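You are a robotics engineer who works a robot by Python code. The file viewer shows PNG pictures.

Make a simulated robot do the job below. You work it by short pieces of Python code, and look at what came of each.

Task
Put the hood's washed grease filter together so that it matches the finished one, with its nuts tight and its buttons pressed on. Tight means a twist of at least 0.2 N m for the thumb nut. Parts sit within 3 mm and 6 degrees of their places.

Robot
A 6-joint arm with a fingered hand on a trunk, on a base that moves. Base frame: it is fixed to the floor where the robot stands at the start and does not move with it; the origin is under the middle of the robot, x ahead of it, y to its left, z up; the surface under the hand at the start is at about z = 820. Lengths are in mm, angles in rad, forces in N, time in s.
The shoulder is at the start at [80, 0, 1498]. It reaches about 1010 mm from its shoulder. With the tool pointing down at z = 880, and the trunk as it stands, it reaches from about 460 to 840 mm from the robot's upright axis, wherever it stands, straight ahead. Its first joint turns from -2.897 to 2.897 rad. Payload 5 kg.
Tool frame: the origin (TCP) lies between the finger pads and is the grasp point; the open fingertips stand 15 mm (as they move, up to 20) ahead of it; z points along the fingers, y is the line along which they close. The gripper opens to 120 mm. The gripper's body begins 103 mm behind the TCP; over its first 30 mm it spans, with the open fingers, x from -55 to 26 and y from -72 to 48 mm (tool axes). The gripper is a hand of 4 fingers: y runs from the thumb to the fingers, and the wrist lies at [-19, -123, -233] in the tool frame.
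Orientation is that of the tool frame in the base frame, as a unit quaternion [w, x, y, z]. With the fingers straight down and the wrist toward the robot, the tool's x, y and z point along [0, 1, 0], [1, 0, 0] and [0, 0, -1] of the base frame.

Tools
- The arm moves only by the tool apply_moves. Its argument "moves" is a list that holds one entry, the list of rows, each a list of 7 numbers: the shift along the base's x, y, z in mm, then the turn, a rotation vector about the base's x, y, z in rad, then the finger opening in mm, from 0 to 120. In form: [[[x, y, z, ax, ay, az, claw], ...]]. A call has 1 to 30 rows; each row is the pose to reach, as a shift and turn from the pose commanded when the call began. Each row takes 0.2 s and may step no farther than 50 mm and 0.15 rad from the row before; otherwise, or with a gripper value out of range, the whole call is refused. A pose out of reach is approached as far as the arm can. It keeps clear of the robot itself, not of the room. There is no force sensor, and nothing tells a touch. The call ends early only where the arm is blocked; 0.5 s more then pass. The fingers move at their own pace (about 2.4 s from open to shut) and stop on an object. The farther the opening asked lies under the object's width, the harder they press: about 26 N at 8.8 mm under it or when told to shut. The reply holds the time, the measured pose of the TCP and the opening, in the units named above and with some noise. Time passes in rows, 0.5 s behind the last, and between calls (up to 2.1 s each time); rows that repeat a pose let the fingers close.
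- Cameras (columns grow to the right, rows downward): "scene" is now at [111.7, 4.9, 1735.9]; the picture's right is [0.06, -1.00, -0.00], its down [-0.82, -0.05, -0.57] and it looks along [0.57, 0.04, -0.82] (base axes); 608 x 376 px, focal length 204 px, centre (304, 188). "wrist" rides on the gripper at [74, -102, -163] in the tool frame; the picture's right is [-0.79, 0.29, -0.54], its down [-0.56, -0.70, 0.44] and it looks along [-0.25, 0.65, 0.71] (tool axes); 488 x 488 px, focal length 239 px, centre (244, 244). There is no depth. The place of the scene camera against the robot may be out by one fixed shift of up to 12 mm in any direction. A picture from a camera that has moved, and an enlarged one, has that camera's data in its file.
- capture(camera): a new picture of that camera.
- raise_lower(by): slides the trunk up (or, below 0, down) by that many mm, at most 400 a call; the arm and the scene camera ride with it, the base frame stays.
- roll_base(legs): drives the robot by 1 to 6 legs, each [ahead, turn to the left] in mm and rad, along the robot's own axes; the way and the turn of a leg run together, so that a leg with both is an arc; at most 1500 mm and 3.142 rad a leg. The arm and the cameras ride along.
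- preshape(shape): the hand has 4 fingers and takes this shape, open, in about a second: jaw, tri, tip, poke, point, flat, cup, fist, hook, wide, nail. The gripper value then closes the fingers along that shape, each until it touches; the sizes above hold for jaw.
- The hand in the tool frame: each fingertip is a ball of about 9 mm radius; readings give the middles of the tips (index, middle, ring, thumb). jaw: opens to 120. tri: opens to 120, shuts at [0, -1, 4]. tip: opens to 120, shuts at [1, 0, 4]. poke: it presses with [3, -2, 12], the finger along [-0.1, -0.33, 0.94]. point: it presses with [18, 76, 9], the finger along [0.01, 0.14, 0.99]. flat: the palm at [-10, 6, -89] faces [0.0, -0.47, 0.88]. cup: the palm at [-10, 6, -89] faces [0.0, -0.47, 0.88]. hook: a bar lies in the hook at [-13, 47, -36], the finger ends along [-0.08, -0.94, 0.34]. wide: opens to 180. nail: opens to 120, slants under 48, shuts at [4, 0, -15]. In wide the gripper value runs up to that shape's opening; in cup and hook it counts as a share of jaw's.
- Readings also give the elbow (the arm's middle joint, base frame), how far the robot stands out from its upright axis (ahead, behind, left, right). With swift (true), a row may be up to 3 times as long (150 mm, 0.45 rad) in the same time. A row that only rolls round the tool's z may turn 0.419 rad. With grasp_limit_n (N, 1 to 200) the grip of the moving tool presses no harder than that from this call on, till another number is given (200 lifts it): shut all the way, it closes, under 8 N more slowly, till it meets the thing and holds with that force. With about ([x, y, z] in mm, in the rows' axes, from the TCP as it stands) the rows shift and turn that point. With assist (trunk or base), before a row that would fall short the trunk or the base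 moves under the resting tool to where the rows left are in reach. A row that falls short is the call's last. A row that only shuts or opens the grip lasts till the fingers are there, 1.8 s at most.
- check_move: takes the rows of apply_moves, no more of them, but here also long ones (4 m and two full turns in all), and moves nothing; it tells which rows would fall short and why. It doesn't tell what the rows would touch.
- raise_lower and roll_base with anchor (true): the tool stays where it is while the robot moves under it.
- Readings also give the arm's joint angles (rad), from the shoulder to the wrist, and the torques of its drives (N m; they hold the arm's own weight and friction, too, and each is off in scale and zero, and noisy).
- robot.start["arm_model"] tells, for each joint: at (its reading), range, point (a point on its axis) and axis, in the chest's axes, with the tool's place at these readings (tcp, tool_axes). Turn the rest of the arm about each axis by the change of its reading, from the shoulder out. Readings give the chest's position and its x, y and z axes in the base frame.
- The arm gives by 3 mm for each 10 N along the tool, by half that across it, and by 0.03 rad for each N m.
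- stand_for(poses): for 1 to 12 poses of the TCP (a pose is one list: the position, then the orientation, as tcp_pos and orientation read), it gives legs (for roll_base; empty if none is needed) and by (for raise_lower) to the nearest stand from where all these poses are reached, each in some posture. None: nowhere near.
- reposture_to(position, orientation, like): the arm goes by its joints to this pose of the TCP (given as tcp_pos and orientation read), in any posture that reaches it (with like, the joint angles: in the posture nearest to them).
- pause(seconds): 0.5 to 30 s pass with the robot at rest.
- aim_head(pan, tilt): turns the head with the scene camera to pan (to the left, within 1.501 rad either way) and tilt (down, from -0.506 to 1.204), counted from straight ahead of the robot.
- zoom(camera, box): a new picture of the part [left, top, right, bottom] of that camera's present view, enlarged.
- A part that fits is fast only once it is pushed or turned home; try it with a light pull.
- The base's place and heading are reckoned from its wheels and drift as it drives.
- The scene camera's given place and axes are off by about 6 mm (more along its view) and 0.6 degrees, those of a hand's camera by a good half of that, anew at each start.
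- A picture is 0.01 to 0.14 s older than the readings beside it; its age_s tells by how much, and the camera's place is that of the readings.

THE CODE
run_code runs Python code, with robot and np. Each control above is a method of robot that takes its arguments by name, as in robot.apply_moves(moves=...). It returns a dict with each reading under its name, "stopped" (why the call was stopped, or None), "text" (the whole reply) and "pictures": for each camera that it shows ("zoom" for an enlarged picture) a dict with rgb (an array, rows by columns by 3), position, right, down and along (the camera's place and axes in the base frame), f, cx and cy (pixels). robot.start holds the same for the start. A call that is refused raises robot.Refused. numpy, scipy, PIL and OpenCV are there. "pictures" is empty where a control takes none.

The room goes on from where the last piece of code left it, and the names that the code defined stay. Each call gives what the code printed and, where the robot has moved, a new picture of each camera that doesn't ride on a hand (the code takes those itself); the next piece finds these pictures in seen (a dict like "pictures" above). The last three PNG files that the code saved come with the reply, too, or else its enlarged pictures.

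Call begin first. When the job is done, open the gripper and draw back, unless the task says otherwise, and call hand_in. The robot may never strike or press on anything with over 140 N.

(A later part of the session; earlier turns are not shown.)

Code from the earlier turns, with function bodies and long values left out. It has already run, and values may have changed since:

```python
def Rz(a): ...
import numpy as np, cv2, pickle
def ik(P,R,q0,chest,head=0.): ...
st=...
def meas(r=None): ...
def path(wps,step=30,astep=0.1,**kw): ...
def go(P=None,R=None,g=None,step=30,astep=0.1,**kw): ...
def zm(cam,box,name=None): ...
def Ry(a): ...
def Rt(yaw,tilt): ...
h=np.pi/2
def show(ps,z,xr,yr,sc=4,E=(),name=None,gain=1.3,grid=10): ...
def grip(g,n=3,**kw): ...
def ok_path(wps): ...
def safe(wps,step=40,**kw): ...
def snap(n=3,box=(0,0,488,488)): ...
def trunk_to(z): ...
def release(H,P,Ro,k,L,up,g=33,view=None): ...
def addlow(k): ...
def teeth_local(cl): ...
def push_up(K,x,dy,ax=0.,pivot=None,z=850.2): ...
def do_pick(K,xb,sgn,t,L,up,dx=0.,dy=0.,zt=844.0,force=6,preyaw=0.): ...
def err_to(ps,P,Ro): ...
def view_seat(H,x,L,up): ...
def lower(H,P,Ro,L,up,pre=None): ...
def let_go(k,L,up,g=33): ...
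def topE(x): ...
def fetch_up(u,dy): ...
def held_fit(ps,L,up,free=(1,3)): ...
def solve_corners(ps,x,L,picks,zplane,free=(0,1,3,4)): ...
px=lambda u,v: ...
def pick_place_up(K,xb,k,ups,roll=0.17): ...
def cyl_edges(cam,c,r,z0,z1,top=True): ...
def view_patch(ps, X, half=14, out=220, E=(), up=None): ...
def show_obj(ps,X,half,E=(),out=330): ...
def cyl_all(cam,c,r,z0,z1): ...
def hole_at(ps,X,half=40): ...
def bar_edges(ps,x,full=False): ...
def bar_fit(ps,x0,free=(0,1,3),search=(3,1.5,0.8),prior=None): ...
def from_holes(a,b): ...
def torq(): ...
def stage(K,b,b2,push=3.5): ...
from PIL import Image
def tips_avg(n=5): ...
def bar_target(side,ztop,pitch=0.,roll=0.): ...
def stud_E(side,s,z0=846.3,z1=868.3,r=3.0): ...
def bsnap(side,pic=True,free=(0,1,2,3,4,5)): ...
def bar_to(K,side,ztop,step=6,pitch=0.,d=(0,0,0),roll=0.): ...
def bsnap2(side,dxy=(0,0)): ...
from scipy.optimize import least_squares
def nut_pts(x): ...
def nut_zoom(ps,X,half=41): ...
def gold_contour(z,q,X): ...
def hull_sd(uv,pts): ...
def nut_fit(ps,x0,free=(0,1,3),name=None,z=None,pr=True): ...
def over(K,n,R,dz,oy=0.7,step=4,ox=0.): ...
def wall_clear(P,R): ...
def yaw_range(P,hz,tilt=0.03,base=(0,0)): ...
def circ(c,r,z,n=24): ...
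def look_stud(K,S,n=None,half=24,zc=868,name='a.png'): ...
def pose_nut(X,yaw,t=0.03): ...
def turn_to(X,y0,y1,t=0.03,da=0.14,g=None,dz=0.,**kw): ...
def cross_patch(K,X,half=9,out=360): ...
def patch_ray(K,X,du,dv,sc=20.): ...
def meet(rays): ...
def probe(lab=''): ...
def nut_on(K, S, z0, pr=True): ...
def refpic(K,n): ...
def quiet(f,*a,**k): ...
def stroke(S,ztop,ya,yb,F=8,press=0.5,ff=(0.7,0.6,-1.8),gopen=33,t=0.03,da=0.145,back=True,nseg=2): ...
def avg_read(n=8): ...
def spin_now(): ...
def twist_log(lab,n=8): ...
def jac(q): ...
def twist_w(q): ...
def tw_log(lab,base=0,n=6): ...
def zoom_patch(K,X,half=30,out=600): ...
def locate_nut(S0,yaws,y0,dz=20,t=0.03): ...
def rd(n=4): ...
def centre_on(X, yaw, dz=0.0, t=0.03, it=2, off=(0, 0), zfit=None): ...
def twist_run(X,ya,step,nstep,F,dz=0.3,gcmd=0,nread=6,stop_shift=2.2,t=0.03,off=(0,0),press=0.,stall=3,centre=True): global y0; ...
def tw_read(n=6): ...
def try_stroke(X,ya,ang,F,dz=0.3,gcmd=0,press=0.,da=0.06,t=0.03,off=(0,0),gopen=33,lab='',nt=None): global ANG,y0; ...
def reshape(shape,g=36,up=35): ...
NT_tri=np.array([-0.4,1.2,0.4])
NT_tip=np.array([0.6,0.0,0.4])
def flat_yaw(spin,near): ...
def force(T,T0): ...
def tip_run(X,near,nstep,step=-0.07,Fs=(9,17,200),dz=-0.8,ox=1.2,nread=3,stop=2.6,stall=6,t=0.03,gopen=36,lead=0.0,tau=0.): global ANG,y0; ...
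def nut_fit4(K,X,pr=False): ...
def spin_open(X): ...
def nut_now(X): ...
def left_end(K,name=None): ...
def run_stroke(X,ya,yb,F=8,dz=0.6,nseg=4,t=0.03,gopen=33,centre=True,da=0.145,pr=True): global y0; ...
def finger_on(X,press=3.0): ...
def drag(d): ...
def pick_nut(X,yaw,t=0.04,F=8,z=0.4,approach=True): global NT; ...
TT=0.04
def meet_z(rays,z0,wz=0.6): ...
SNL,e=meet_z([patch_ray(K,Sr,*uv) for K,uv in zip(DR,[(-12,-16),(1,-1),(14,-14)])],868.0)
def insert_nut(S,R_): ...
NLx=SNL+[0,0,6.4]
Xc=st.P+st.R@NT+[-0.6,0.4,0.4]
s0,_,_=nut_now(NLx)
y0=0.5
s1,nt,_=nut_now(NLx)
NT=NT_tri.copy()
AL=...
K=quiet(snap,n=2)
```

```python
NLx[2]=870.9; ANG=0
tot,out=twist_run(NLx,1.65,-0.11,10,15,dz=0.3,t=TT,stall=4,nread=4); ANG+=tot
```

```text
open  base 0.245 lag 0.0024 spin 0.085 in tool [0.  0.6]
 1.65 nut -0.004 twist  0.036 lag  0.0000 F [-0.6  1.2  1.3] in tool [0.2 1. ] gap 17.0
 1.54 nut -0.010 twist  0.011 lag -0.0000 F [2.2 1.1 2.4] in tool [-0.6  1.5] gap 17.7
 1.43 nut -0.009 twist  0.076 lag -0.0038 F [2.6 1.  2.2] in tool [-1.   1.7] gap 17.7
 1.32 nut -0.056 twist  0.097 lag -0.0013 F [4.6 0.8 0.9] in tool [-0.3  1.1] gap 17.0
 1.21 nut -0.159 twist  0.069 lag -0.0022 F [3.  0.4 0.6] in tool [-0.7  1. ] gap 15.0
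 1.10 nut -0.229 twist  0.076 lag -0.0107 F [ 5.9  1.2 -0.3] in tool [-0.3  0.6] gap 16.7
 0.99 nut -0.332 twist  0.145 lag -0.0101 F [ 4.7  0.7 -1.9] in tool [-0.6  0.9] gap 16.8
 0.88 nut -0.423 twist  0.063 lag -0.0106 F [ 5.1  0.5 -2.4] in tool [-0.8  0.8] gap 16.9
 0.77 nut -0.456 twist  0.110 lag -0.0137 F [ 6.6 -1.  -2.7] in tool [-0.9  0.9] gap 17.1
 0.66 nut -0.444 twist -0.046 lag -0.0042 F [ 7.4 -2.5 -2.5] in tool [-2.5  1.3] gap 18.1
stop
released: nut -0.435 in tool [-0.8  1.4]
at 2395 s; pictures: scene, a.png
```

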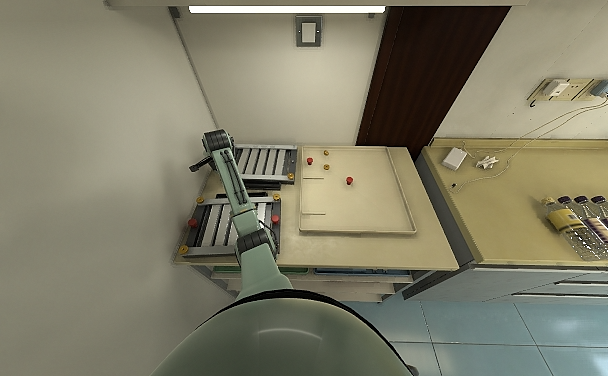

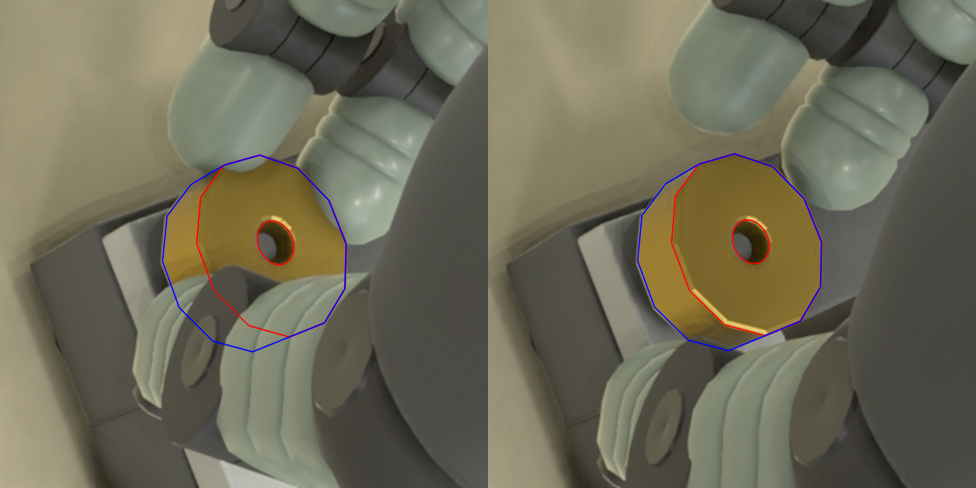

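```python
def tip_run(X,near,nstep,step=-0.07,Fs=(9,17,200),dz=-0.8,ox=1.0,nread=3,stop=2.4,stall=6,t=0.03,gopen=36,ylim=None):
    global y0,ANG
    s0,Xm=spin_open(X); X[:2]=0.5*X[:2]+0.5*Xm[:2]; ya=flat_yaw(s0,near)
    Xc=st.P+st.R@NT
    turn_to(Xc,y0,ya-step,t=t); turn_to(Xc,ya-step,ya,t=t,da=0.04); y0=ya
    if (Xc-X)[2]>10: centre_on(X,ya,dz=8,it=1,t=t,off=(ox,0))
    centre_on(X,ya,dz=dz,it=4,t=t,off=(ox,0))
    for i in range(3):   # sideways centring by the picture alone
        _,nt,K=nut_now(X); _,nt2,_=nut_now(X); ex=(nt[0]+nt2[0])/2-(NT[0]+ox)
        if abs(ex)<0.45: break
        go(st.P+st.R@[ex*0.9,0,0],quiet=True)
    s0,_=spin_open(X); NTo=NT+[ox,0,0]; Xc=st.P+st.R@NTo; Rc=st.R.copy(); B,T0,_=tw_read(6)
    _,nt,K=nut_now(X); print('start yaw',round(ya,3),'spin',round(s0,3),'in tool',np.round(nt[:2],1),'base',round(B,3),'z',round(K[0]['tool'][0][2]-X[2],1))
    sp=None; tot=0; slow=0; L=[]
    for k in range(-len(Fs)+1,nstep+1):
        if k<=0: quiet(grip,0,grasp_limit_n=Fs[k+len(Fs)-1])
        else:
            if ylim is not None and (y0+step-ylim)*np.sign(step)>0: break
            wp=[]
            for j in (1,2):
                R_=Rz(y0-ya+step*j/2)@Rc; wp.append((Xc-R_@NTo,R_,None))
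            path(wp,quiet=True); y0+=step
        v,T,lag=tw_read(nread); s,nt,K=nut_now(X); ft=np.array(st.last['fingertips']); sp=s if sp is None else sp
        d=(s-sp+np.pi/12)%(np.pi/6)-np.pi/12; tot+=d; sp=s; dl=nt[0]-(ft[0,0]+ft[3,0])/2; Fh=st.R.T@force(T,T0)
        L.append((y0-ya,tot,v,Fh,nt,dl,ft))
        slow=slow+1 if (k>0 and abs(d)<0.3*abs(step)) else 0
        if abs(dl)>stop or slow>=stall: break
    im=nut_fit.im; quiet(grip,gopen); B1,_,_=tw_read(6); s1,Xm=spin_open(X); d=tot+(s1-s0-tot+np.pi/12)%(np.pi/6)-np.pi/12; ANG+=d; tw=[]
    for a,tt,v,Fh,nt,dl,ft in L:
        b=B+(B1-B)*(a/L[-1][0] if L[-1][0] else 0); tw.append(v-b)
        print('%5.2f nut %6.3f twist %6.3f'%(a,tt,v-b),'F',np.round(Fh,1),'in tool',np.round(nt[:2],1),'off line %.1f'%dl,'tips x',ft[0,0],ft[3,0],'span',round(ft[0,1]-ft[3,1],1))
    print('released: d %.3f ANG %.3f base %.3f'%(d,ANG,B1),'nut at',np.round(Xm[:2],1)); Image.fromarray(np.hstack([im,nut_fit.im])).save('a.png'); return d,tw
reshape('tip',36); NT=NT_tip.copy()
tip_run(NLx,0.95,10,t=TT,ylim=0.3);
```

```text
tip [[0.8, 26.8, 5.1], [-10.7, -3.7, -54.9], [-33.6, -8.3, -64.9], [-0.8, -27.5, 3.3]]
start yaw 0.963 spin 0.172 in tool [ 1.4 -0.4] base 0.125 z -0.9
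 0.00 nut  0.000 twist -0.019 F [ 0.5 -2.   1.3] in tool [ 1.4 -0.7] off line -0.1 tips x 2.3 0.8 span 39.9
 0.00 nut  0.003 twist -0.047 F [ 0.4 -2.4  0.9] in tool [ 1.4 -0.9] off line -0.1 tips x 2.2 0.8 span 39.4
 0.00 nut  0.010 twist -0.037 F [ 1.  -2.   0.4] in tool [ 1.8 -1.1] off line 0.4 tips x 2.2 0.7 span 38.5
-0.07 nut -0.024 twist  0.047 F [-1.2 -3.1  0.9] in tool [ 2.5 -1.5] off line 0.5 tips x 3.1 0.8 span 37.5
-0.14 nut -0.029 twist  0.131 F [-0.7 -3.   1.6] in tool [ 2.2 -1.4] off line -0.0 tips x 3.1 1.3 span 37.9
-0.21 nut -0.183 twist  0.161 F [-0.9 -3.4  0.7] in tool [ 2.9 -1.4] off line 0.3 tips x 1.3 3.8 span 38.8
-0.28 nut -0.203 twist  0.206 F [-0.3 -2.   0.6] in tool [ 1.8 -0.8] off line 0.4 tips x 1.3 1.5 span 38.0
-0.35 nut -0.223 twist  0.236 F [-2.5 -3.4  0.1] in tool [ 1.3 -0.2] off line -0.2 tips x 1.3 1.7 span 38.6
-0.42 nut -0.278 twist  0.236 F [-2.5 -3.1  0.8] in tool [ 1.2 -0.6] off line -0.3 tips x 1.3 1.7 span 38.6
-0.49 nut -0.340 twist  0.267 F [-3.8 -1.5  0.9] in tool [ 1.4 -0.7] off line -0.1 tips x 1.3 1.7 span 38.6
-0.56 nut -0.400 twist  0.249 F [-3.9 -3.4 -1.2] in tool [ 1.4 -1. ] off line -0.1 tips x 1.3 1.7 span 38.6
-0.63 nut -0.465 twist  0.207 F [-4.9 -3.4  0.3] in tool [ 1.7 -1. ] off line 0.2 tips x 1.3 1.7 span 38.6
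released: d -0.439 ANG -0.874 base 0.079 nut at [810.1 375.7]
at 2451 s; pictures: scene, a.png
```

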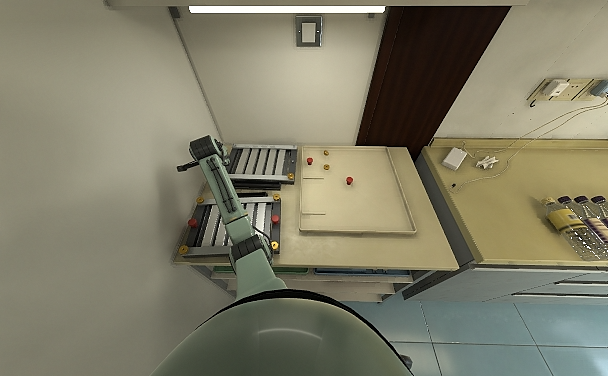

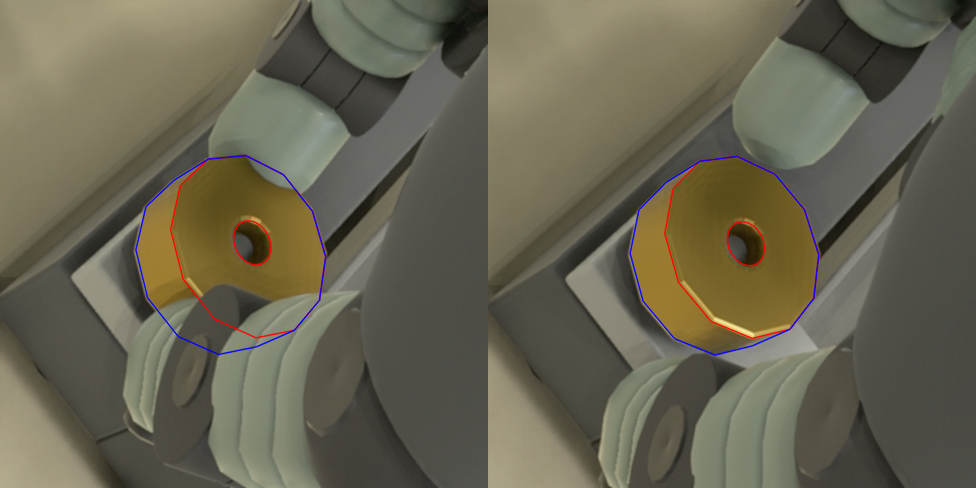

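```python
tip_run(NLx,1.0,10,t=TT,ylim=0.3);
```

```text
start yaw 1.047 spin 0.256 in tool [1.2 0. ] base 0.126 z 0.2
Traceback (most recent call last):
  File "code192", line 4, in spin_open
    K=quiet(snap,n=2); n,m=nut_fit4(K,X); spin_open.m=m; return n[3],n[:3]
                           ~~~~~~~~^^^^^
  File "code192", line 2, in nut_fit4
    n=nut_fit(K,[*X,0,0,0],pr=False); z=nut_fit.z; m=nut_fit(K,n,free=(0,1,2,3),z=z,pr=pr); n[3]=m[3]; return n,m
  File "code153", line 24, in nut_fit
    x0=np.array(x0,float); z=z or nut_zoom(ps,x0[:3]); q=C(z); c=gold_contour(z,q,x0[:3])[::2]; free=list(free); best=None
                                                                 ~~~~~~~~~~~~^^^^^^^^^^^^
  File "code153", line 19, in gold_contour
    c=max(cs,key=lambda c:cv2.pointPolygonTest(c,(float(c0[0]),float(c0[1])),True))
ValueError: max() iterable argument is empty
at 2490 s; pictures: scene, 7731_zoom.png, 7732_zoom.png, 7733_zoom.png
```

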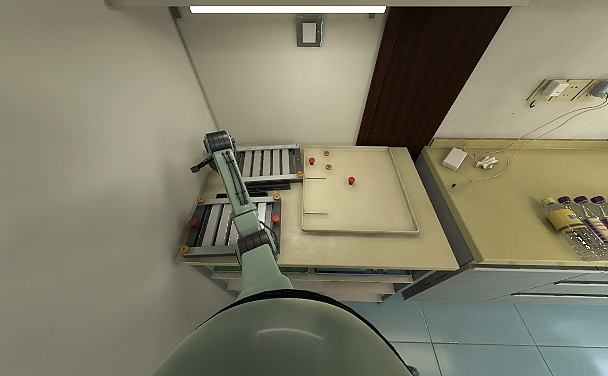

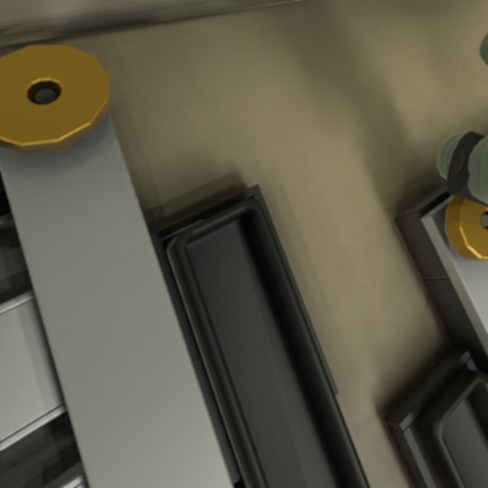

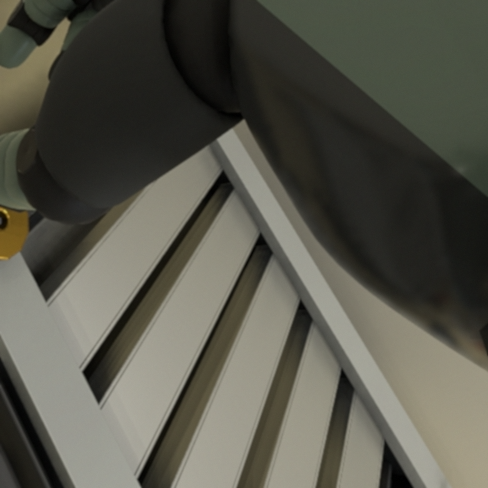

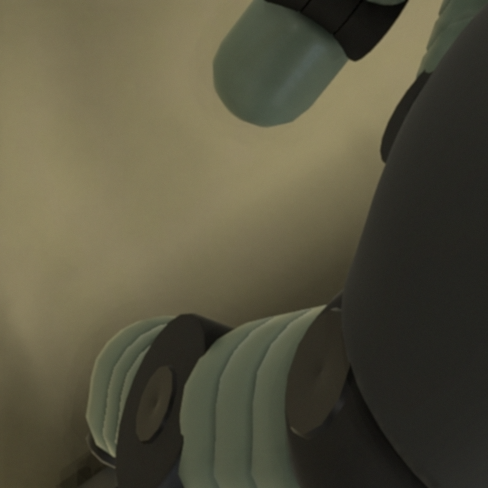

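```python
print(st.last['fingertips'],st.last['tcp_pos'],st.P,y0)
go(st.P+[0,0,45],step=5,quiet=True)
safe([(np.array([812,290,925.]),Rt(0.4,TT),None),(np.array([800,200,935.]),Rt(0,TT),None)],step=25)
K=snap(); Image.fromarray(K[0]['rgb']).resize((976,976)).save('w.png')
show(K,855.5,(700,1060),(-40,430),sc=2.2,name='a.png',grid=20)
zm('scene',[200,125,430,255],'s.png');
```

```text
[[1.7, 27.0, 4.7], [-10.3, -4.1, -54.8], [-32.9, -9.0, -65.5], [0.3, -27.8, 4.2]] [808.0, 381.3, 872.8] [809.691 374.252 874.306] 0.6967786097613202
tool [800.6 199.2 932.8] cmd-tool [-0.6  0.8  2.2] rot [-0.003  0.     0.001] gap 34.4
at 2495 s; pictures: scene, w.png, a.png, s.png
```

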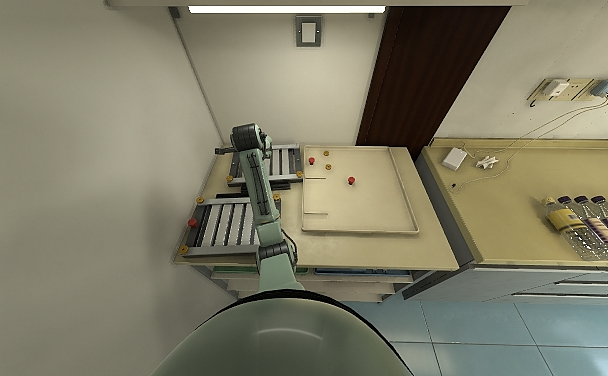

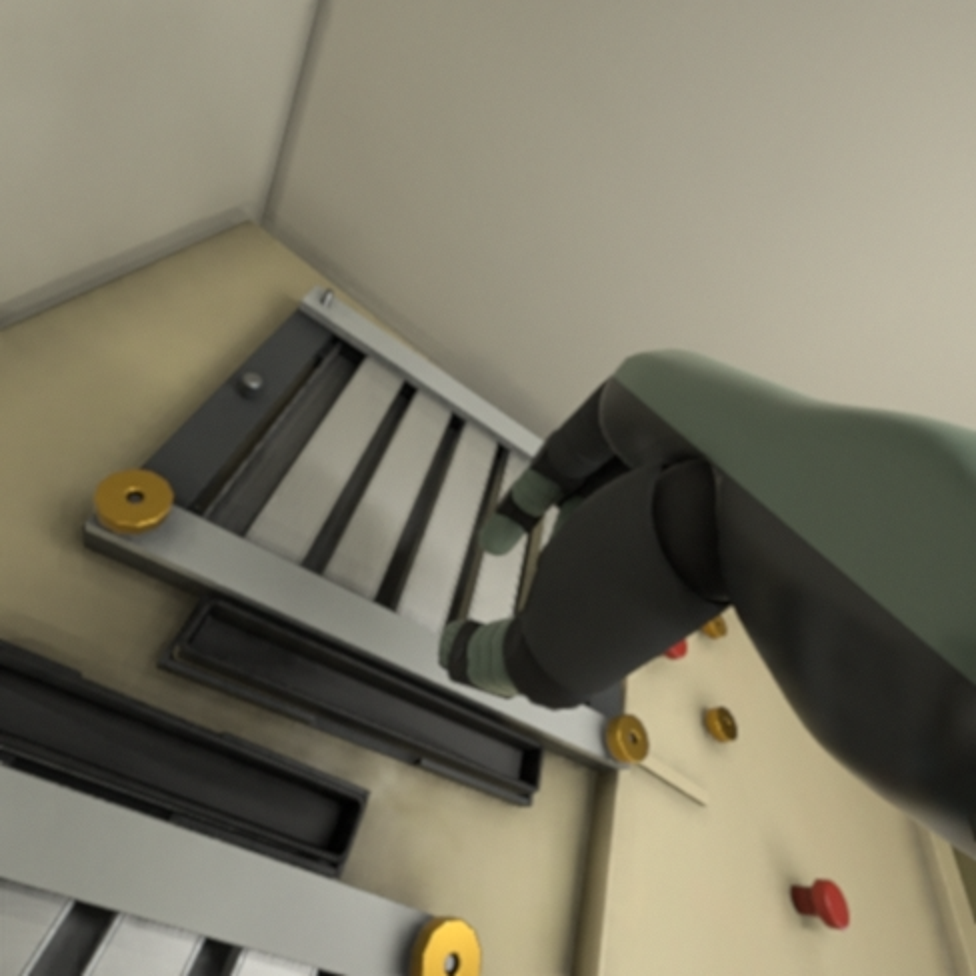

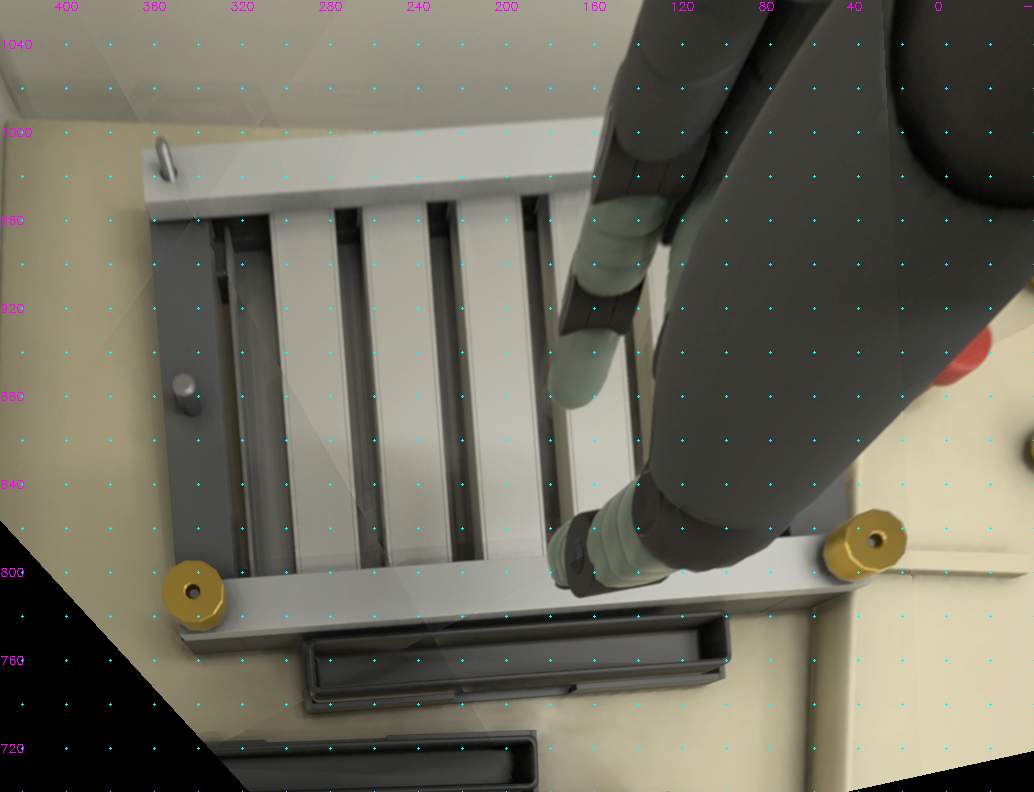

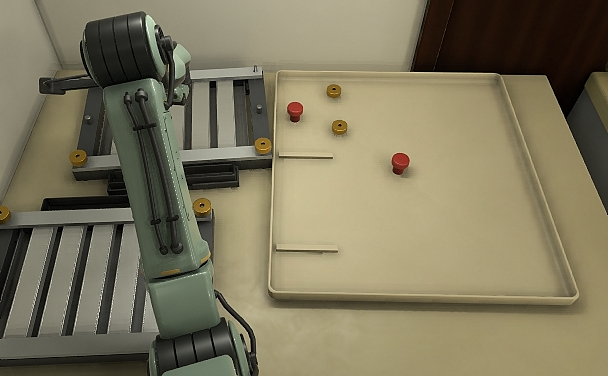

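```python
nl=nut_fit(K,[788,340,871,0,0,0]); i1=nut_fit.im
safe([(np.array([805,110,925.]),Rt(0.5,TT),None),(np.array([806,52,905.]),Rt(1.3,TT),None)],step=25); y0=1.3
K1=snap(); nr=nut_fit(K1,[809,50,871,0,0,0]); i2=nut_fit.im
nf=nut_fit(K1,[687,133,870.5,0,0,0])
print('yaw',np.arctan2(nl[1]-nr[1],nl[0]-nr[0])-h,'span',np.linalg.norm((nl-nr)[:2]))
show(K1,844.5,(660,1040),(-130,300),sc=2.4,name='a.png',grid=20)
Image.fromarray(K1[0]['rgb']).resize((976,976)).save('w.png')
Image.fromarray(np.hstack([zoom_patch(K1,(800,42,840),40,500),zoom_patch(K1,(762,110,840),45,500)])).save('b.png')
```

```text
nut [784.92 338.04 871.  ] [0.189 0.    0.   ] inl 173 / 311
tool [808.4  51.8 899.5] cmd-tool [-2.4  0.2  5.5] rot [-0.005 -0.003 -0.001] gap 34.4
nut [805.66  47.06 871.  ] [0.081 0.    0.   ] inl 163 / 251
nut [685.91 134.83 870.5 ] [0.024 0.    0.   ] inl 177 / 274
yaw 0.0711864763931227 span 291.7178507746401
at 2498 s; pictures: scene, a.png, w.png, b.png
```

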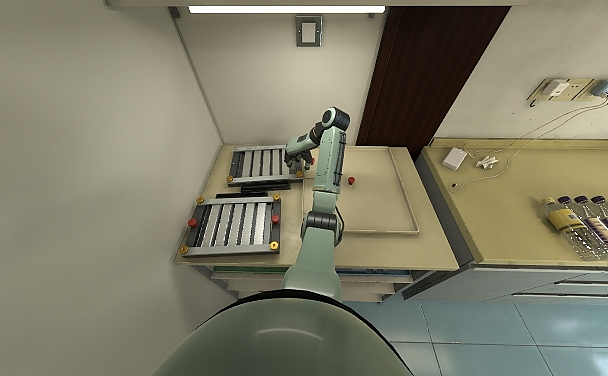

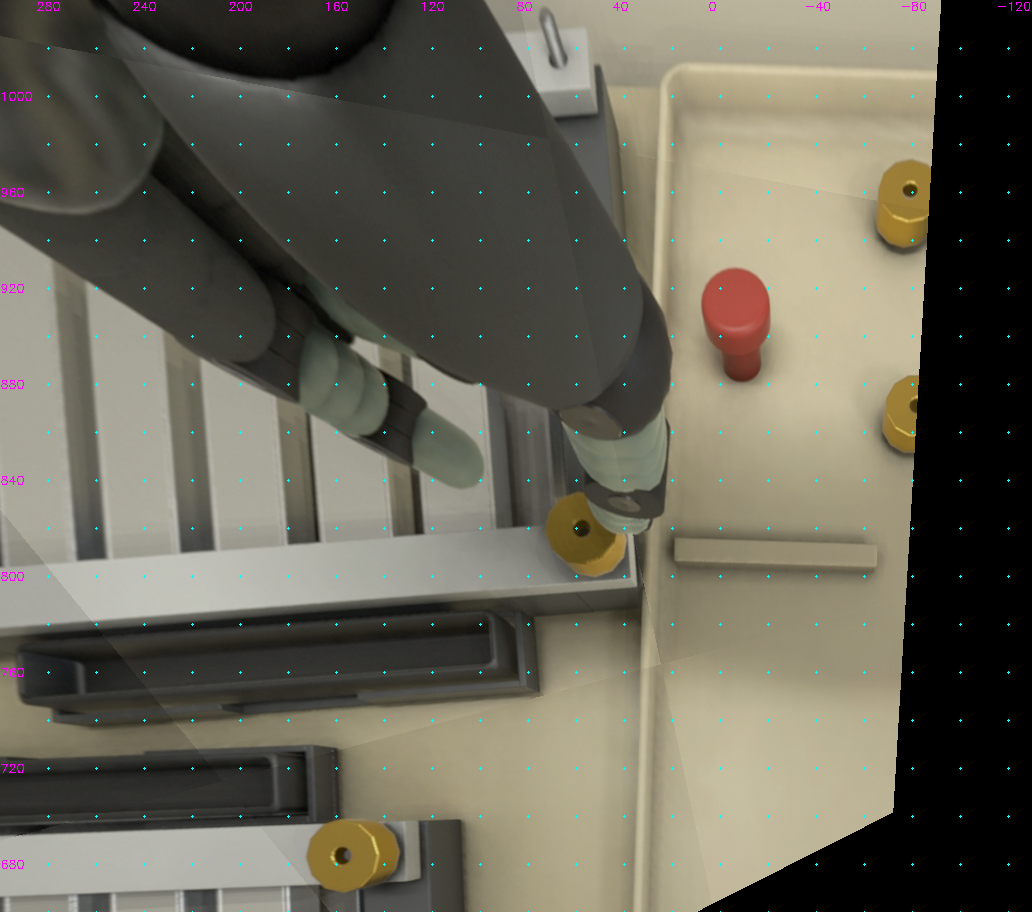

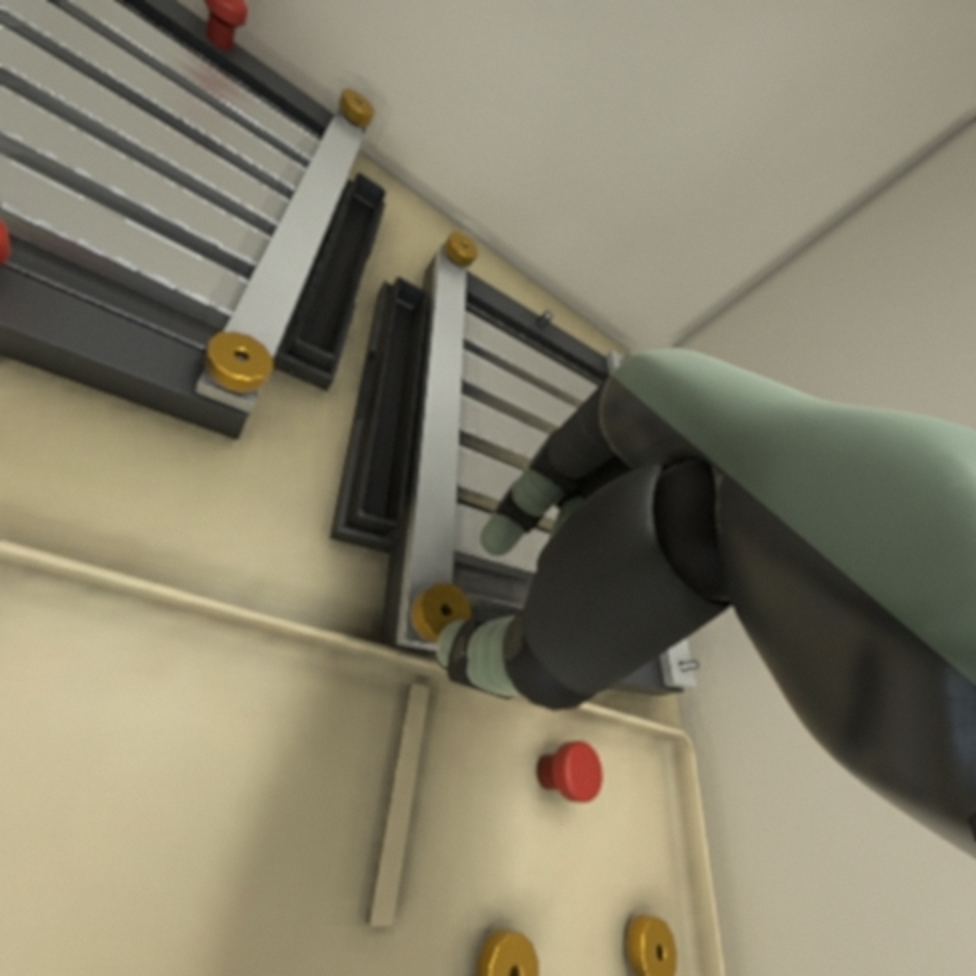

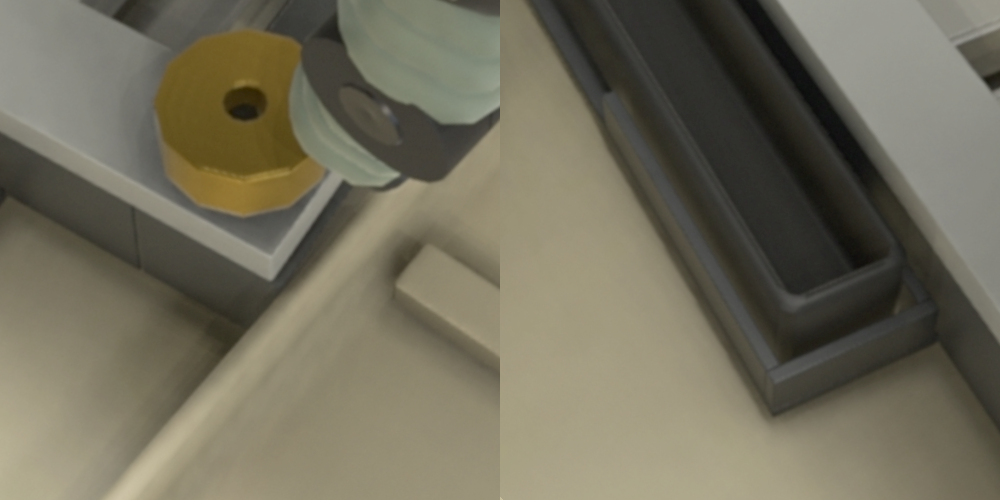

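```python
FX=np.array([0,0,0.0712]); FX[:2]=(nl[:2]+nr[:2])/2+(Rz(FX[2])@[97.6,0,0])[:2]; print(FX)
def tip_run(X,near,nstep,step=-0.06,Fs=(9,17,200),dz=-1.1,ox=1.2,nread=3,stop=2.2,t=0.03,gopen=36,ylim=None,goal=0.28,wind=0.215,slope=0.05):
    global y0,ANG
    s0,Xm=spin_open(X); X[:2]=0.5*X[:2]+0.5*Xm[:2]; ya=flat_yaw(s0,near)
    Xc=st.P+st.R@NT
    turn_to(Xc,y0,ya-step,t=t); turn_to(Xc,ya-step,ya,t=t,da=0.04); y0=ya
    if (Xc-X)[2]>10: centre_on(X,ya,dz=8,it=1,t=t,off=(ox,0))
    centre_on(X,ya,dz=dz,it=3,t=t,off=(ox,0)); good=False
    for i in range(6):   # centring by the picture (sideways) and averaged height
        K=quiet(snap,n=3); Pe,Re=K[0]['tool']; n,m=nut_fit4(K,X); nt=Re.T@(n[:3]-Pe); e=nt-(NT+[ox,0,dz])
        if abs(e[0])<0.45 and abs(e[1])<1.3 and -0.7<e[2]<0.45: good=True; break
        go(st.P+st.R@(e*[0.8,0.6,0.8]),quiet=True)
    s0=n[3]; NTo=NT+[ox,0,0]; Xc=st.P+st.R@NTo; Rc=st.R.copy()
    print('start yaw',round(ya,3),'spin',round(s0,3),'in tool',np.round(nt,1),'ok' if good else 'NOT CENTRED')
    if not good: Image.fromarray(nut_fit.im).save('a.png'); return 0,[]
    B,T0,_=tw_read(8); sp=None; tot=0; L=[]; why='steps'; popped=False; ws=[]
    for k in range(-len(Fs)+1,nstep+1):
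        if k<=0: quiet(grip,0,grasp_limit_n=Fs[k+len(Fs)-1])
        else:
            if ylim is not None and (y0+step-ylim)*np.sign(step)>0: why='range'; break
            wp=[]
            for j in (1,2):
                R_=Rz(y0-ya+step*j/2)@Rc; wp.append((Xc-R_@NTo,R_,None))
            path(wp,quiet=True); y0+=step
        ft=np.array(st.last['fingertips'])
        if ft[3,0]>7 or ft[0,1]-ft[3,1]<31: popped=True; why='slipped off'; break
        v,T,lag=tw_read(nread); s,nt,K=nut_now(X); ft=np.array(st.last['fingertips']); sp=s if sp is None else sp
        d=(s-sp+np.pi/12)%(np.pi/6)-np.pi/12; tot+=d; sp=s; dl=nt[0]-(ft[0,0]+ft[3,0])/2; Fh=st.R.T@force(T,T0)
        L.append((y0-ya,tot,v,Fh,nt,dl,ft)); ws.append(abs(y0-ya-tot))
        if abs(dl)>stop or ft[3,0]>4.5: why='drift'; break
        if k>2 and np.mean([l[2]-B-slope*l[0] for l in L[-3:]])*-np.sign(step)>goal: why='goal'; break
        if k>2 and min(ws[-1],ws[-2]+0.03)>wind: why='wind-up'; break
    im=nut_fit.im
    if popped:
        quiet(grip,0,grasp_limit_n=4); go(st.P+[0,0,22],step=4,quiet=True)
    quiet(grip,gopen); B1,_,_=tw_read(8); tw=[]
    for a,tt,v,Fh,nt,dl,ft in L:
        b=B+(B1-B)*(a/L[-1][0] if L[-1][0] else 0); tw.append(v-b)
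        print('%5.2f nut %6.3f twist %6.3f'%(a,tt,v-b),'F',np.round(Fh,1),'in tool',np.round(nt[:2],1),'off line %.1f'%dl,'tips x',ft[0,0],ft[3,0])
    s1,Xm=spin_open(X); d=tot+(s1-s0-tot+np.pi/12)%(np.pi/6)-np.pi/12; ANG+=d
    print('ended by',why,'| d %.3f ANG %.3f spin %.3f bases %.3f %.3f'%(d,ANG,s1,B,B1),'nut at',np.round(Xm[:2],1)); Image.fromarray(np.hstack([im,nut_fit.im])).save('a.png'); return d,tw
safe([(np.array([806,50,905.]),Rt(0.9,0.03),None)],step=25); trunk_to(1335); y0=0.9
NRx=locate_nut(np.array([805.7,47,871.]),(0.9,0.1,-0.7),0.9,dz=22); y0=-0.7; ANG=0
```

```text
[892.642 199.49    0.071]
chest [101.7, 39.7, 1329.6] None
nut top [806.37  46.98 869.95] [0.27, 0.34, 0.13] spin [np.float64(0.093), np.float64(0.089), np.float64(0.095)]
at 2506 s; pictures: scene, a.png
```

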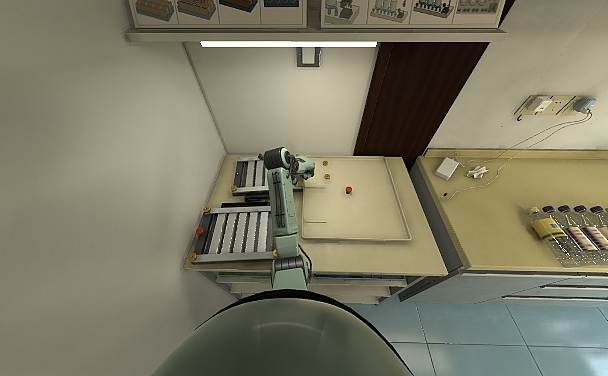

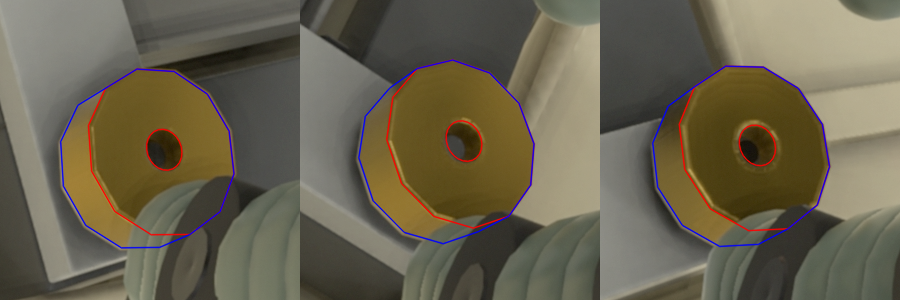

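```python
NRx[2]=870.4
tip_run(NRx,0.4,15,ylim=-0.58);
```

```text
start yaw 0.358 spin 0.091 in tool [ 1.4  1.  -0.3] ok
 0.00 nut  0.000 twist -0.032 F [ 0.2 -1.4 -0.7] in tool [1.5 0.6] off line 1.3 tips x 1.2 -0.8
 0.00 nut -0.007 twist -0.009 F [ 1.3 -2.2 -1.7] in tool [1.8 0.5] off line 1.1 tips x 2.1 -0.8
 0.00 nut  0.040 twist -0.001 F [ 2.7 -1.3 -1.3] in tool [2.  0.2] off line 0.9 tips x 0.6 1.7
-0.06 nut -0.038 twist  0.167 F [ 0.6  0.3 -1.2] in tool [2.1 0.1] off line 0.9 tips x 0.6 1.7
-0.12 nut -0.099 twist  0.119 F [ 0.2 -1.7 -1.1] in tool [2.2 0.2] off line -0.0 tips x 2.7 1.7
-0.18 nut -0.119 twist  0.090 F [-0.3 -0.2 -2. ] in tool [ 2.4 -0.3] off line 0.7 tips x 2.7 0.6
-0.24 nut -0.184 twist  0.141 F [ 1.5 -1.1 -1.8] in tool [ 2.3 -0. ] off line 0.7 tips x 2.7 0.5
-0.30 nut -0.270 twist  0.174 F [ 1.4 -1.5 -1.5] in tool [2.4 0.2] off line 0.1 tips x 2.7 1.8
-0.36 nut -0.326 twist  0.167 F [ 1.  -1.8 -0.9] in tool [ 2.5 -0. ] off line 0.3 tips x 2.7 1.8
-0.42 nut -0.354 twist  0.138 F [-0.9 -2.1 -0.8] in tool [2.2 0.2] off line 0.5 tips x 2.7 0.8
-0.48 nut -0.420 twist  0.142 F [-0.1 -2.2 -1.6] in tool [2.1 0.3] off line 0.4 tips x 2.7 0.8
-0.54 nut -0.477 twist  0.167 F [-0.1 -2.2 -1.4] in tool [2.3 0. ] off line 0.6 tips x 2.7 0.8
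-0.60 nut -0.540 twist  0.188 F [-0.6 -1.7 -1.4] in tool [2.2 0.3] off line 0.5 tips x 2.7 0.8
-0.66 nut -0.596 twist  0.160 F [-0.9 -2.2 -1.5] in tool [2.3 0.2] off line 0.5 tips x 2.7 0.8
-0.72 nut -0.655 twist  0.186 F [-0.9 -1.5 -2.7] in tool [2.2 0.3] off line 0.5 tips x 2.7 0.8
-0.78 nut -0.710 twist  0.147 F [-1.6 -1.  -2.2] in tool [2.2 0.4] off line 0.4 tips x 2.7 0.8
-0.84 nut -0.765 twist  0.253 F [-0.5  0.8 -2.5] in tool [ 2.2 -0. ] off line 0.5 tips x 2.7 0.8
-0.90 nut -0.850 twist  0.188 F [-1.8  1.8 -2.9] in tool [ 3.2 -0.5] off line 0.7 tips x 3.1 2.0
ended by steps | d -0.836 ANG -0.836 spin 0.303 bases 0.109 0.010 nut at [807.2  45.9]
at 2576 s; pictures: scene, a.png
```

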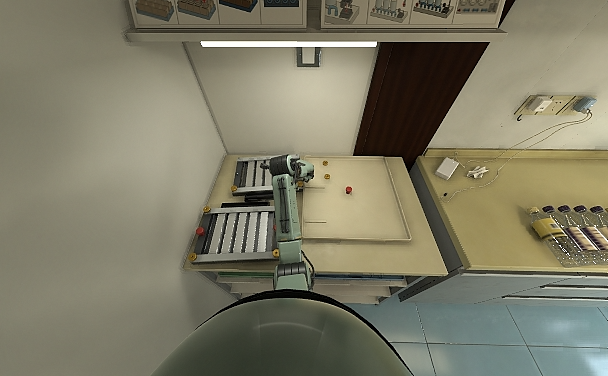

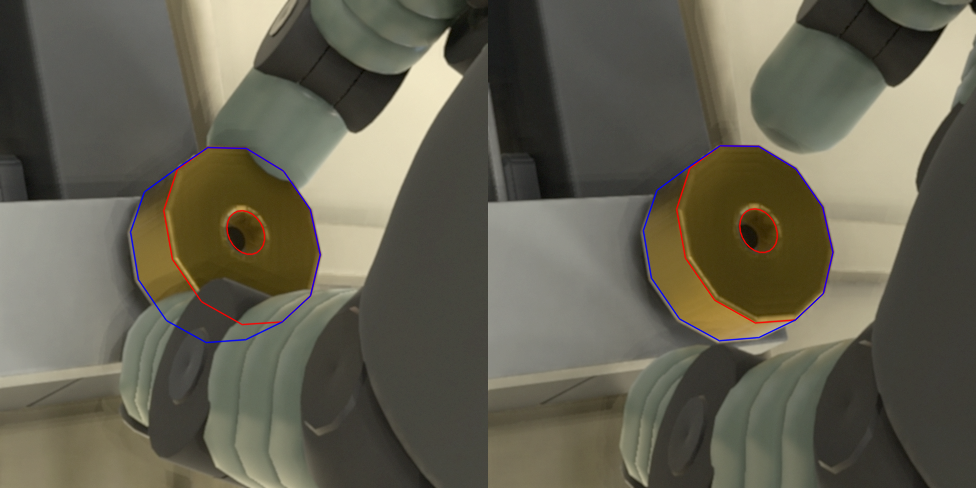

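```python
tip_run(NRx,0.5,18,ylim=-0.58,slope=0.11);
```

```text
start yaw 0.569 spin 0.313 in tool [ 1.6 -0.2 -0.9] ok
 0.00 nut  0.000 twist  0.038 F [ 0.5 -0.  -0.8] in tool [ 1.7 -0.2] off line 1.5 tips x 0.4 0.0
 0.00 nut  0.005 twist  0.031 F [ 0.6 -0.1 -0.6] in tool [ 1.7 -0.1] off line 0.7 tips x 2.0 0.0
 0.00 nut  0.049 twist -0.004 F [-0.7 -0.3 -0.4] in tool [ 1.8 -1.2] off line 1.2 tips x 1.2 0.0
-0.06 nut  0.026 twist  0.102 F [-1.   0.3 -0. ] in tool [ 1.6 -0.9] off line 1.4 tips x 1.2 -0.8
-0.12 nut -0.053 twist  0.149 F [-0.2 -0.  -0.3] in tool [ 2.  -0.6] off line 0.8 tips x 1.2 1.2
-0.18 nut -0.133 twist  0.197 F [0.8 2.6 0.6] in tool [ 2.1 -0.6] off line 0.8 tips x 1.2 1.3
-0.24 nut -0.160 twist  0.167 F [-1.2  0.5 -0.2] in tool [ 1.8 -0.4] off line 0.8 tips x 2.6 -0.5
-0.30 nut -0.194 twist  0.162 F [-1.6  0.3  0. ] in tool [2.9 0.1] off line -0.8 tips x 5.5 1.8
-0.36 nut -0.305 twist  0.148 F [1.4 2.1 1.6] in tool [ 3.2 -0.6] off line 0.1 tips x 4.7 1.6
-0.42 nut -0.306 twist  0.102 F [2.1 2.  0.9] in tool [ 2.9 -0.2] off line -0.5 tips x 4.7 2.0
-0.48 nut -0.383 twist  0.219 F [ 3.5  1.7 -0. ] in tool [ 3.3 -0.5] off line -0.4 tips x 4.7 2.7
-0.54 nut -0.450 twist  0.163 F [ 3.2  1.7 -0.1] in tool [ 2.9 -0.2] off line -0.8 tips x 4.7 2.7
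-0.60 nut -0.477 twist  0.226 F [2.7 1.6 1.8] in tool [ 2.8 -0.6] off line -0.6 tips x 4.7 2.2
-0.66 nut -0.529 twist  0.187 F [1.4 0.9 1.2] in tool [ 3.  -0.7] off line -0.5 tips x 4.7 2.2
-0.72 nut -0.564 twist  0.272 F [2.5 4.  0.9] in tool [ 2.5 -0.5] off line -1.0 tips x 4.7 2.2
-0.78 nut -0.649 twist  0.238 F [1.6 3.6 0.2] in tool [ 3.1 -0.9] off line -0.8 tips x 4.7 3.1
-0.84 nut -0.704 twist  0.232 F [2.2 3.2 0.3] in tool [ 3.  -0.7] off line -0.9 tips x 4.7 3.1
ended by goal | d -0.694 ANG -1.530 spin 0.142 bases 0.132 0.077 nut at [806.8  48. ]
at 2642 s; pictures: scene, a.png
```

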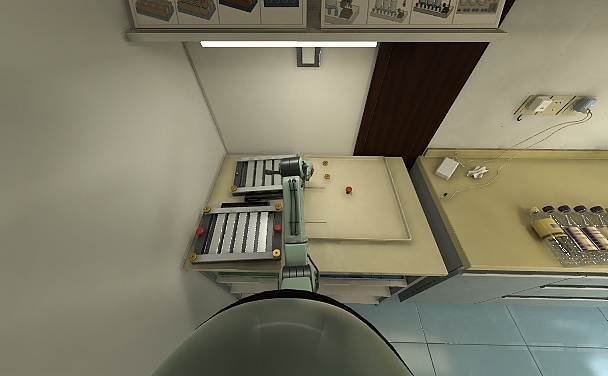

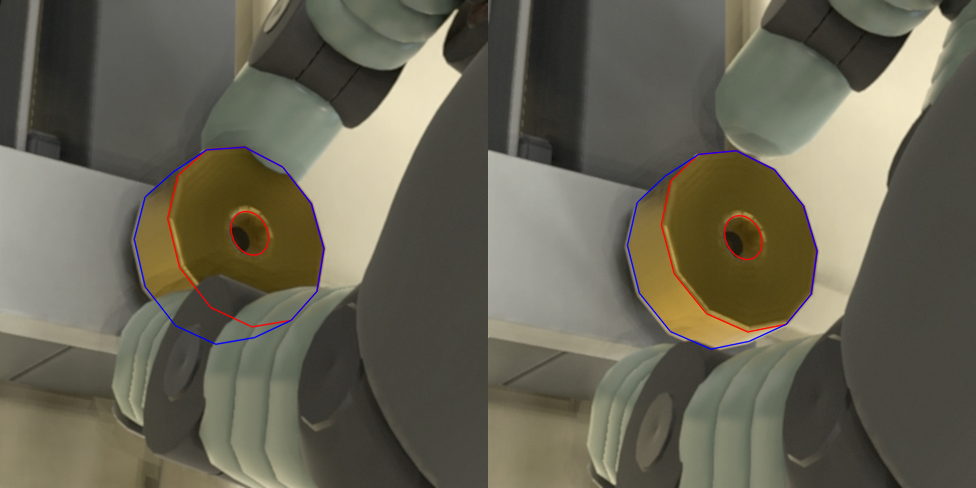

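```python
go(st.P+[0,0,40],step=8,quiet=True)
safe([(np.array([850,-40,980.]),Rt(0,0.03),None)],step=30)
rng=np.random.default_rng(1); CAL=[]; qprev=np.array(st.last['joint angles']); n_ok=0
for i in range(70):
    R_=Rt(rng.uniform(-0.9,0.9),rng.uniform(-0.25,0.7))@Ry(rng.uniform(-0.75,0.75))
    Wp=np.array([740,-20,1195.])+rng.uniform(-15,15,3); P_=Wp+R_@[19,123,233]
    if P_[2]<930 or wall_clear(P_,R_)<40 or (P_+R_@[74,-102,-163])[2]<940: continue
    try:
        if not quiet(ok_path,[(P_,R_,None)]): continue
        quiet(safe,[(P_,R_,None)],step=45)
    except Exception as e: continue
    q=np.array(st.last['joint angles']); _,T,_,_=rd(5); q2=np.array(st.last['joint angles'])
    CAL.append((q2,T,np.sign(q2-qprev),meas()[1],q2-qprev)); qprev=q2; n_ok+=1
print(n_ok); safe([(np.array([850,-40,980.]),Rt(0,0.03),None)],step=40)
K=quiet(snap,n=1); Image.fromarray(K[0]['rgb']).save('w.png')
```

```text
0
at 2646 s; pictures: scene, w.png
```

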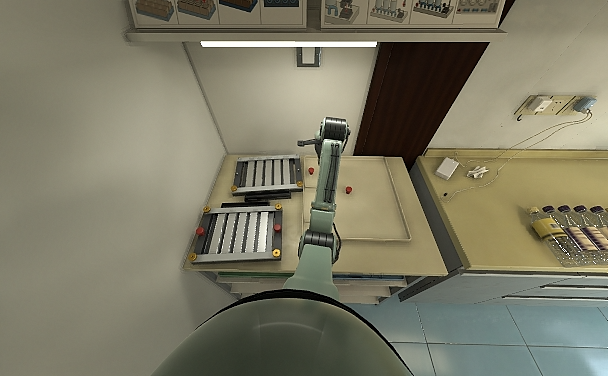

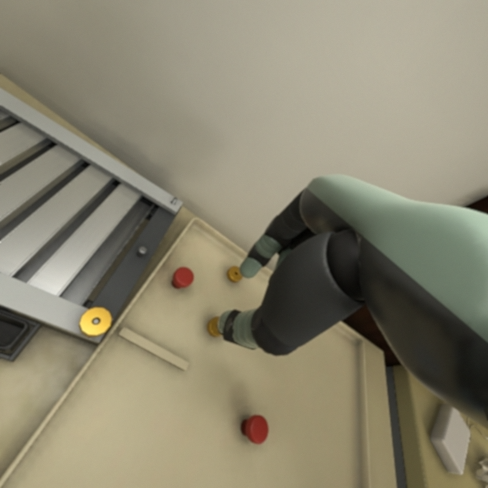

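```python
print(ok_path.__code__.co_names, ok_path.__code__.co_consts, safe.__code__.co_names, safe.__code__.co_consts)
R_=Rt(0.3,0.2)@Ry(0.3); P_=np.array([740,-20,1195.])+R_@[19,123,233]; print(P_,wall_clear(P_,R_))
try: print('ret',ok_path([(P_,R_,None)]))
except Exception as e: print('exc',repr(e))
Image.fromarray(K[0]['rgb'][:100,:100]).save('w.png')
```

```text
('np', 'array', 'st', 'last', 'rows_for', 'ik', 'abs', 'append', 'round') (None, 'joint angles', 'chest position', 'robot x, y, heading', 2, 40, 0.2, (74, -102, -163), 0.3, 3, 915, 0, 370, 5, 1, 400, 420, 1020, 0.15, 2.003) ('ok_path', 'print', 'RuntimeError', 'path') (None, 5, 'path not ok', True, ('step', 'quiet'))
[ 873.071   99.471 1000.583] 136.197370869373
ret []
at 2646 s; pictures: w.png
```

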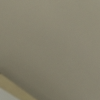

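```python
rng=np.random.default_rng(1); CAL=[]; qprev=np.array(st.last['joint angles'])
for i in range(90):
    R_=Rt(rng.uniform(-0.9,0.9),rng.uniform(-0.25,0.6))@Ry(rng.uniform(-0.7,0.7))
    Wp=np.array([725,-20,1205.])+rng.uniform(-15,15,3); P_=Wp+R_@[19,123,233]
    if P_[2]<945 or wall_clear(P_,R_)<70 or (P_+R_@[74,-102,-163])[2]<960: continue
    if ok_path([(P_,R_,None)]): continue
    quiet(safe,[(P_,R_,None)],step=45)
    _,T,_,_=rd(5); q2=np.array(st.last['joint angles'])
    CAL.append((q2,T,q2-qprev,meas()[1])); qprev=q2
print(len(CAL)); safe([(np.array([850,-40,980.]),Rt(0,0.03),None)],step=40)
def wrist_design(q,Rm):
    J,_=jac(q); g=np.array([0,0,-9.81]); return J[3:,4:].T@np.array([np.cross(Rm[:,k],g) for k in range(3)]).T*-1
def cal_res(p,ret=False):
    m=p[:3]; s=np.array([p[3],1,p[4]]); b=p[5:8]; f=p[8:11]; r=[]
    for q,T,dq,Rm in CAL: r.append((s*(wrist_design(q,Rm)@m+f*np.sign(dq[4:]))+b-T[4:])/[0.1,0.1,0.04])
    return np.array(r) if ret else np.ravel(r)
r=least_squares(cal_res,[0,0.1,0.1,1,1,0,0,0,0,0,0],loss='soft_l1'); PC=r.x; cov=np.linalg.inv(r.jac.T@r.jac)*np.mean(r.fun**2)
print('m*c',np.round(PC[:3],4),'s5,s7 rel. to j6',np.round(PC[3:5],3),'+-',np.round(np.sqrt(np.diag(cov))[3:5],3),'zero',np.round(PC[5:8],3),'friction',np.round(PC[8:],3))
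print('resid',np.round(cal_res(PC,True).std(0)*[0.1,0.1,0.04],3),'range',np.round(np.std([c[1][4:] for c in CAL],0),2))
Image.fromarray(K[0]['rgb'][:100,:100]).save('w.png')
```

```text
83
m*c [0.01  0.136 0.163] s5,s7 rel. to j6 [0.978 0.899] +- [0.02 0.11] zero [0.343 0.53  0.206] friction [ 0.001 -0.004 -0.005]
resid [0.023 0.026 0.021] range [0.63 0.29 0.04]
at 3055 s; pictures: scene, w.png
```

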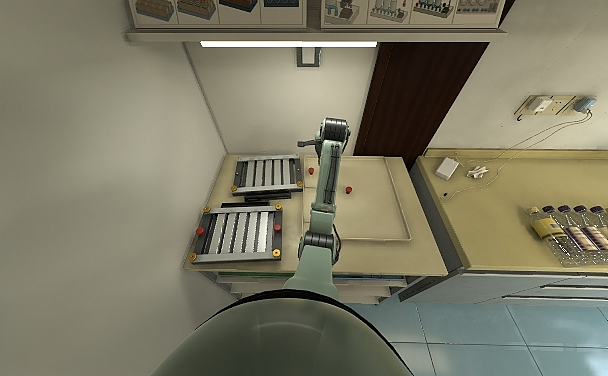

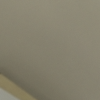

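```python
def base_T(q,Rm): return np.array([PC[3],1,1.0])*(wrist_design(q,Rm)@PC[:3])+PC[5:8]+np.array([0,0,(PC[4]-1)*0.06])
print('j7 check',np.mean([c[1][6]-base_T(c[0],c[3])[2] for c in CAL]))
def tw_abs(n=6):
    q=np.array(st.last['joint angles']); c,_,_=twist_w(q); T=[np.array(st.last['joint torques'])]
    for i in range(n):
        r=robot.pause(seconds=0.5); T.append(np.array(r['joint torques'])); st.last=r
    T=np.mean(T,0); return float(c@((T[4:]-base_T(q,st.R))/[PC[3],1,1])),T
for X,hz,ys in ((NRx,1330,(0.569,-0.27,0.358,-0.54)),(np.array([811,375,871.]),1263,(0.963,0.33))):
    for yw in ys:
        q=ik(*pose_nut(X,yw),np.array([-0.2,0.6,0,1.5,0.2,-1.4,-0.3]),np.array([101.7,40,hz]))[0]; print(np.round(X[:2]),yw,round(twist_w(q)[0]@base_T(q,Rt(yw,0.03)),3))
print(tw_abs(8)[0])
Image.fromarray(K[0]['rgb'][:100,:100]).save('w.png')
```

```text
j7 check -0.0016463367425767995
[807.  47.] 0.569 0.133
[807.  47.] -0.27 0.042
[807.  47.] 0.358 0.107
[807.  47.] -0.54 0.03
[811. 375.] 0.963 0.125
[811. 375.] 0.33 0.058
-0.011344011537907872
at 3059 s; pictures: scene, w.png
```

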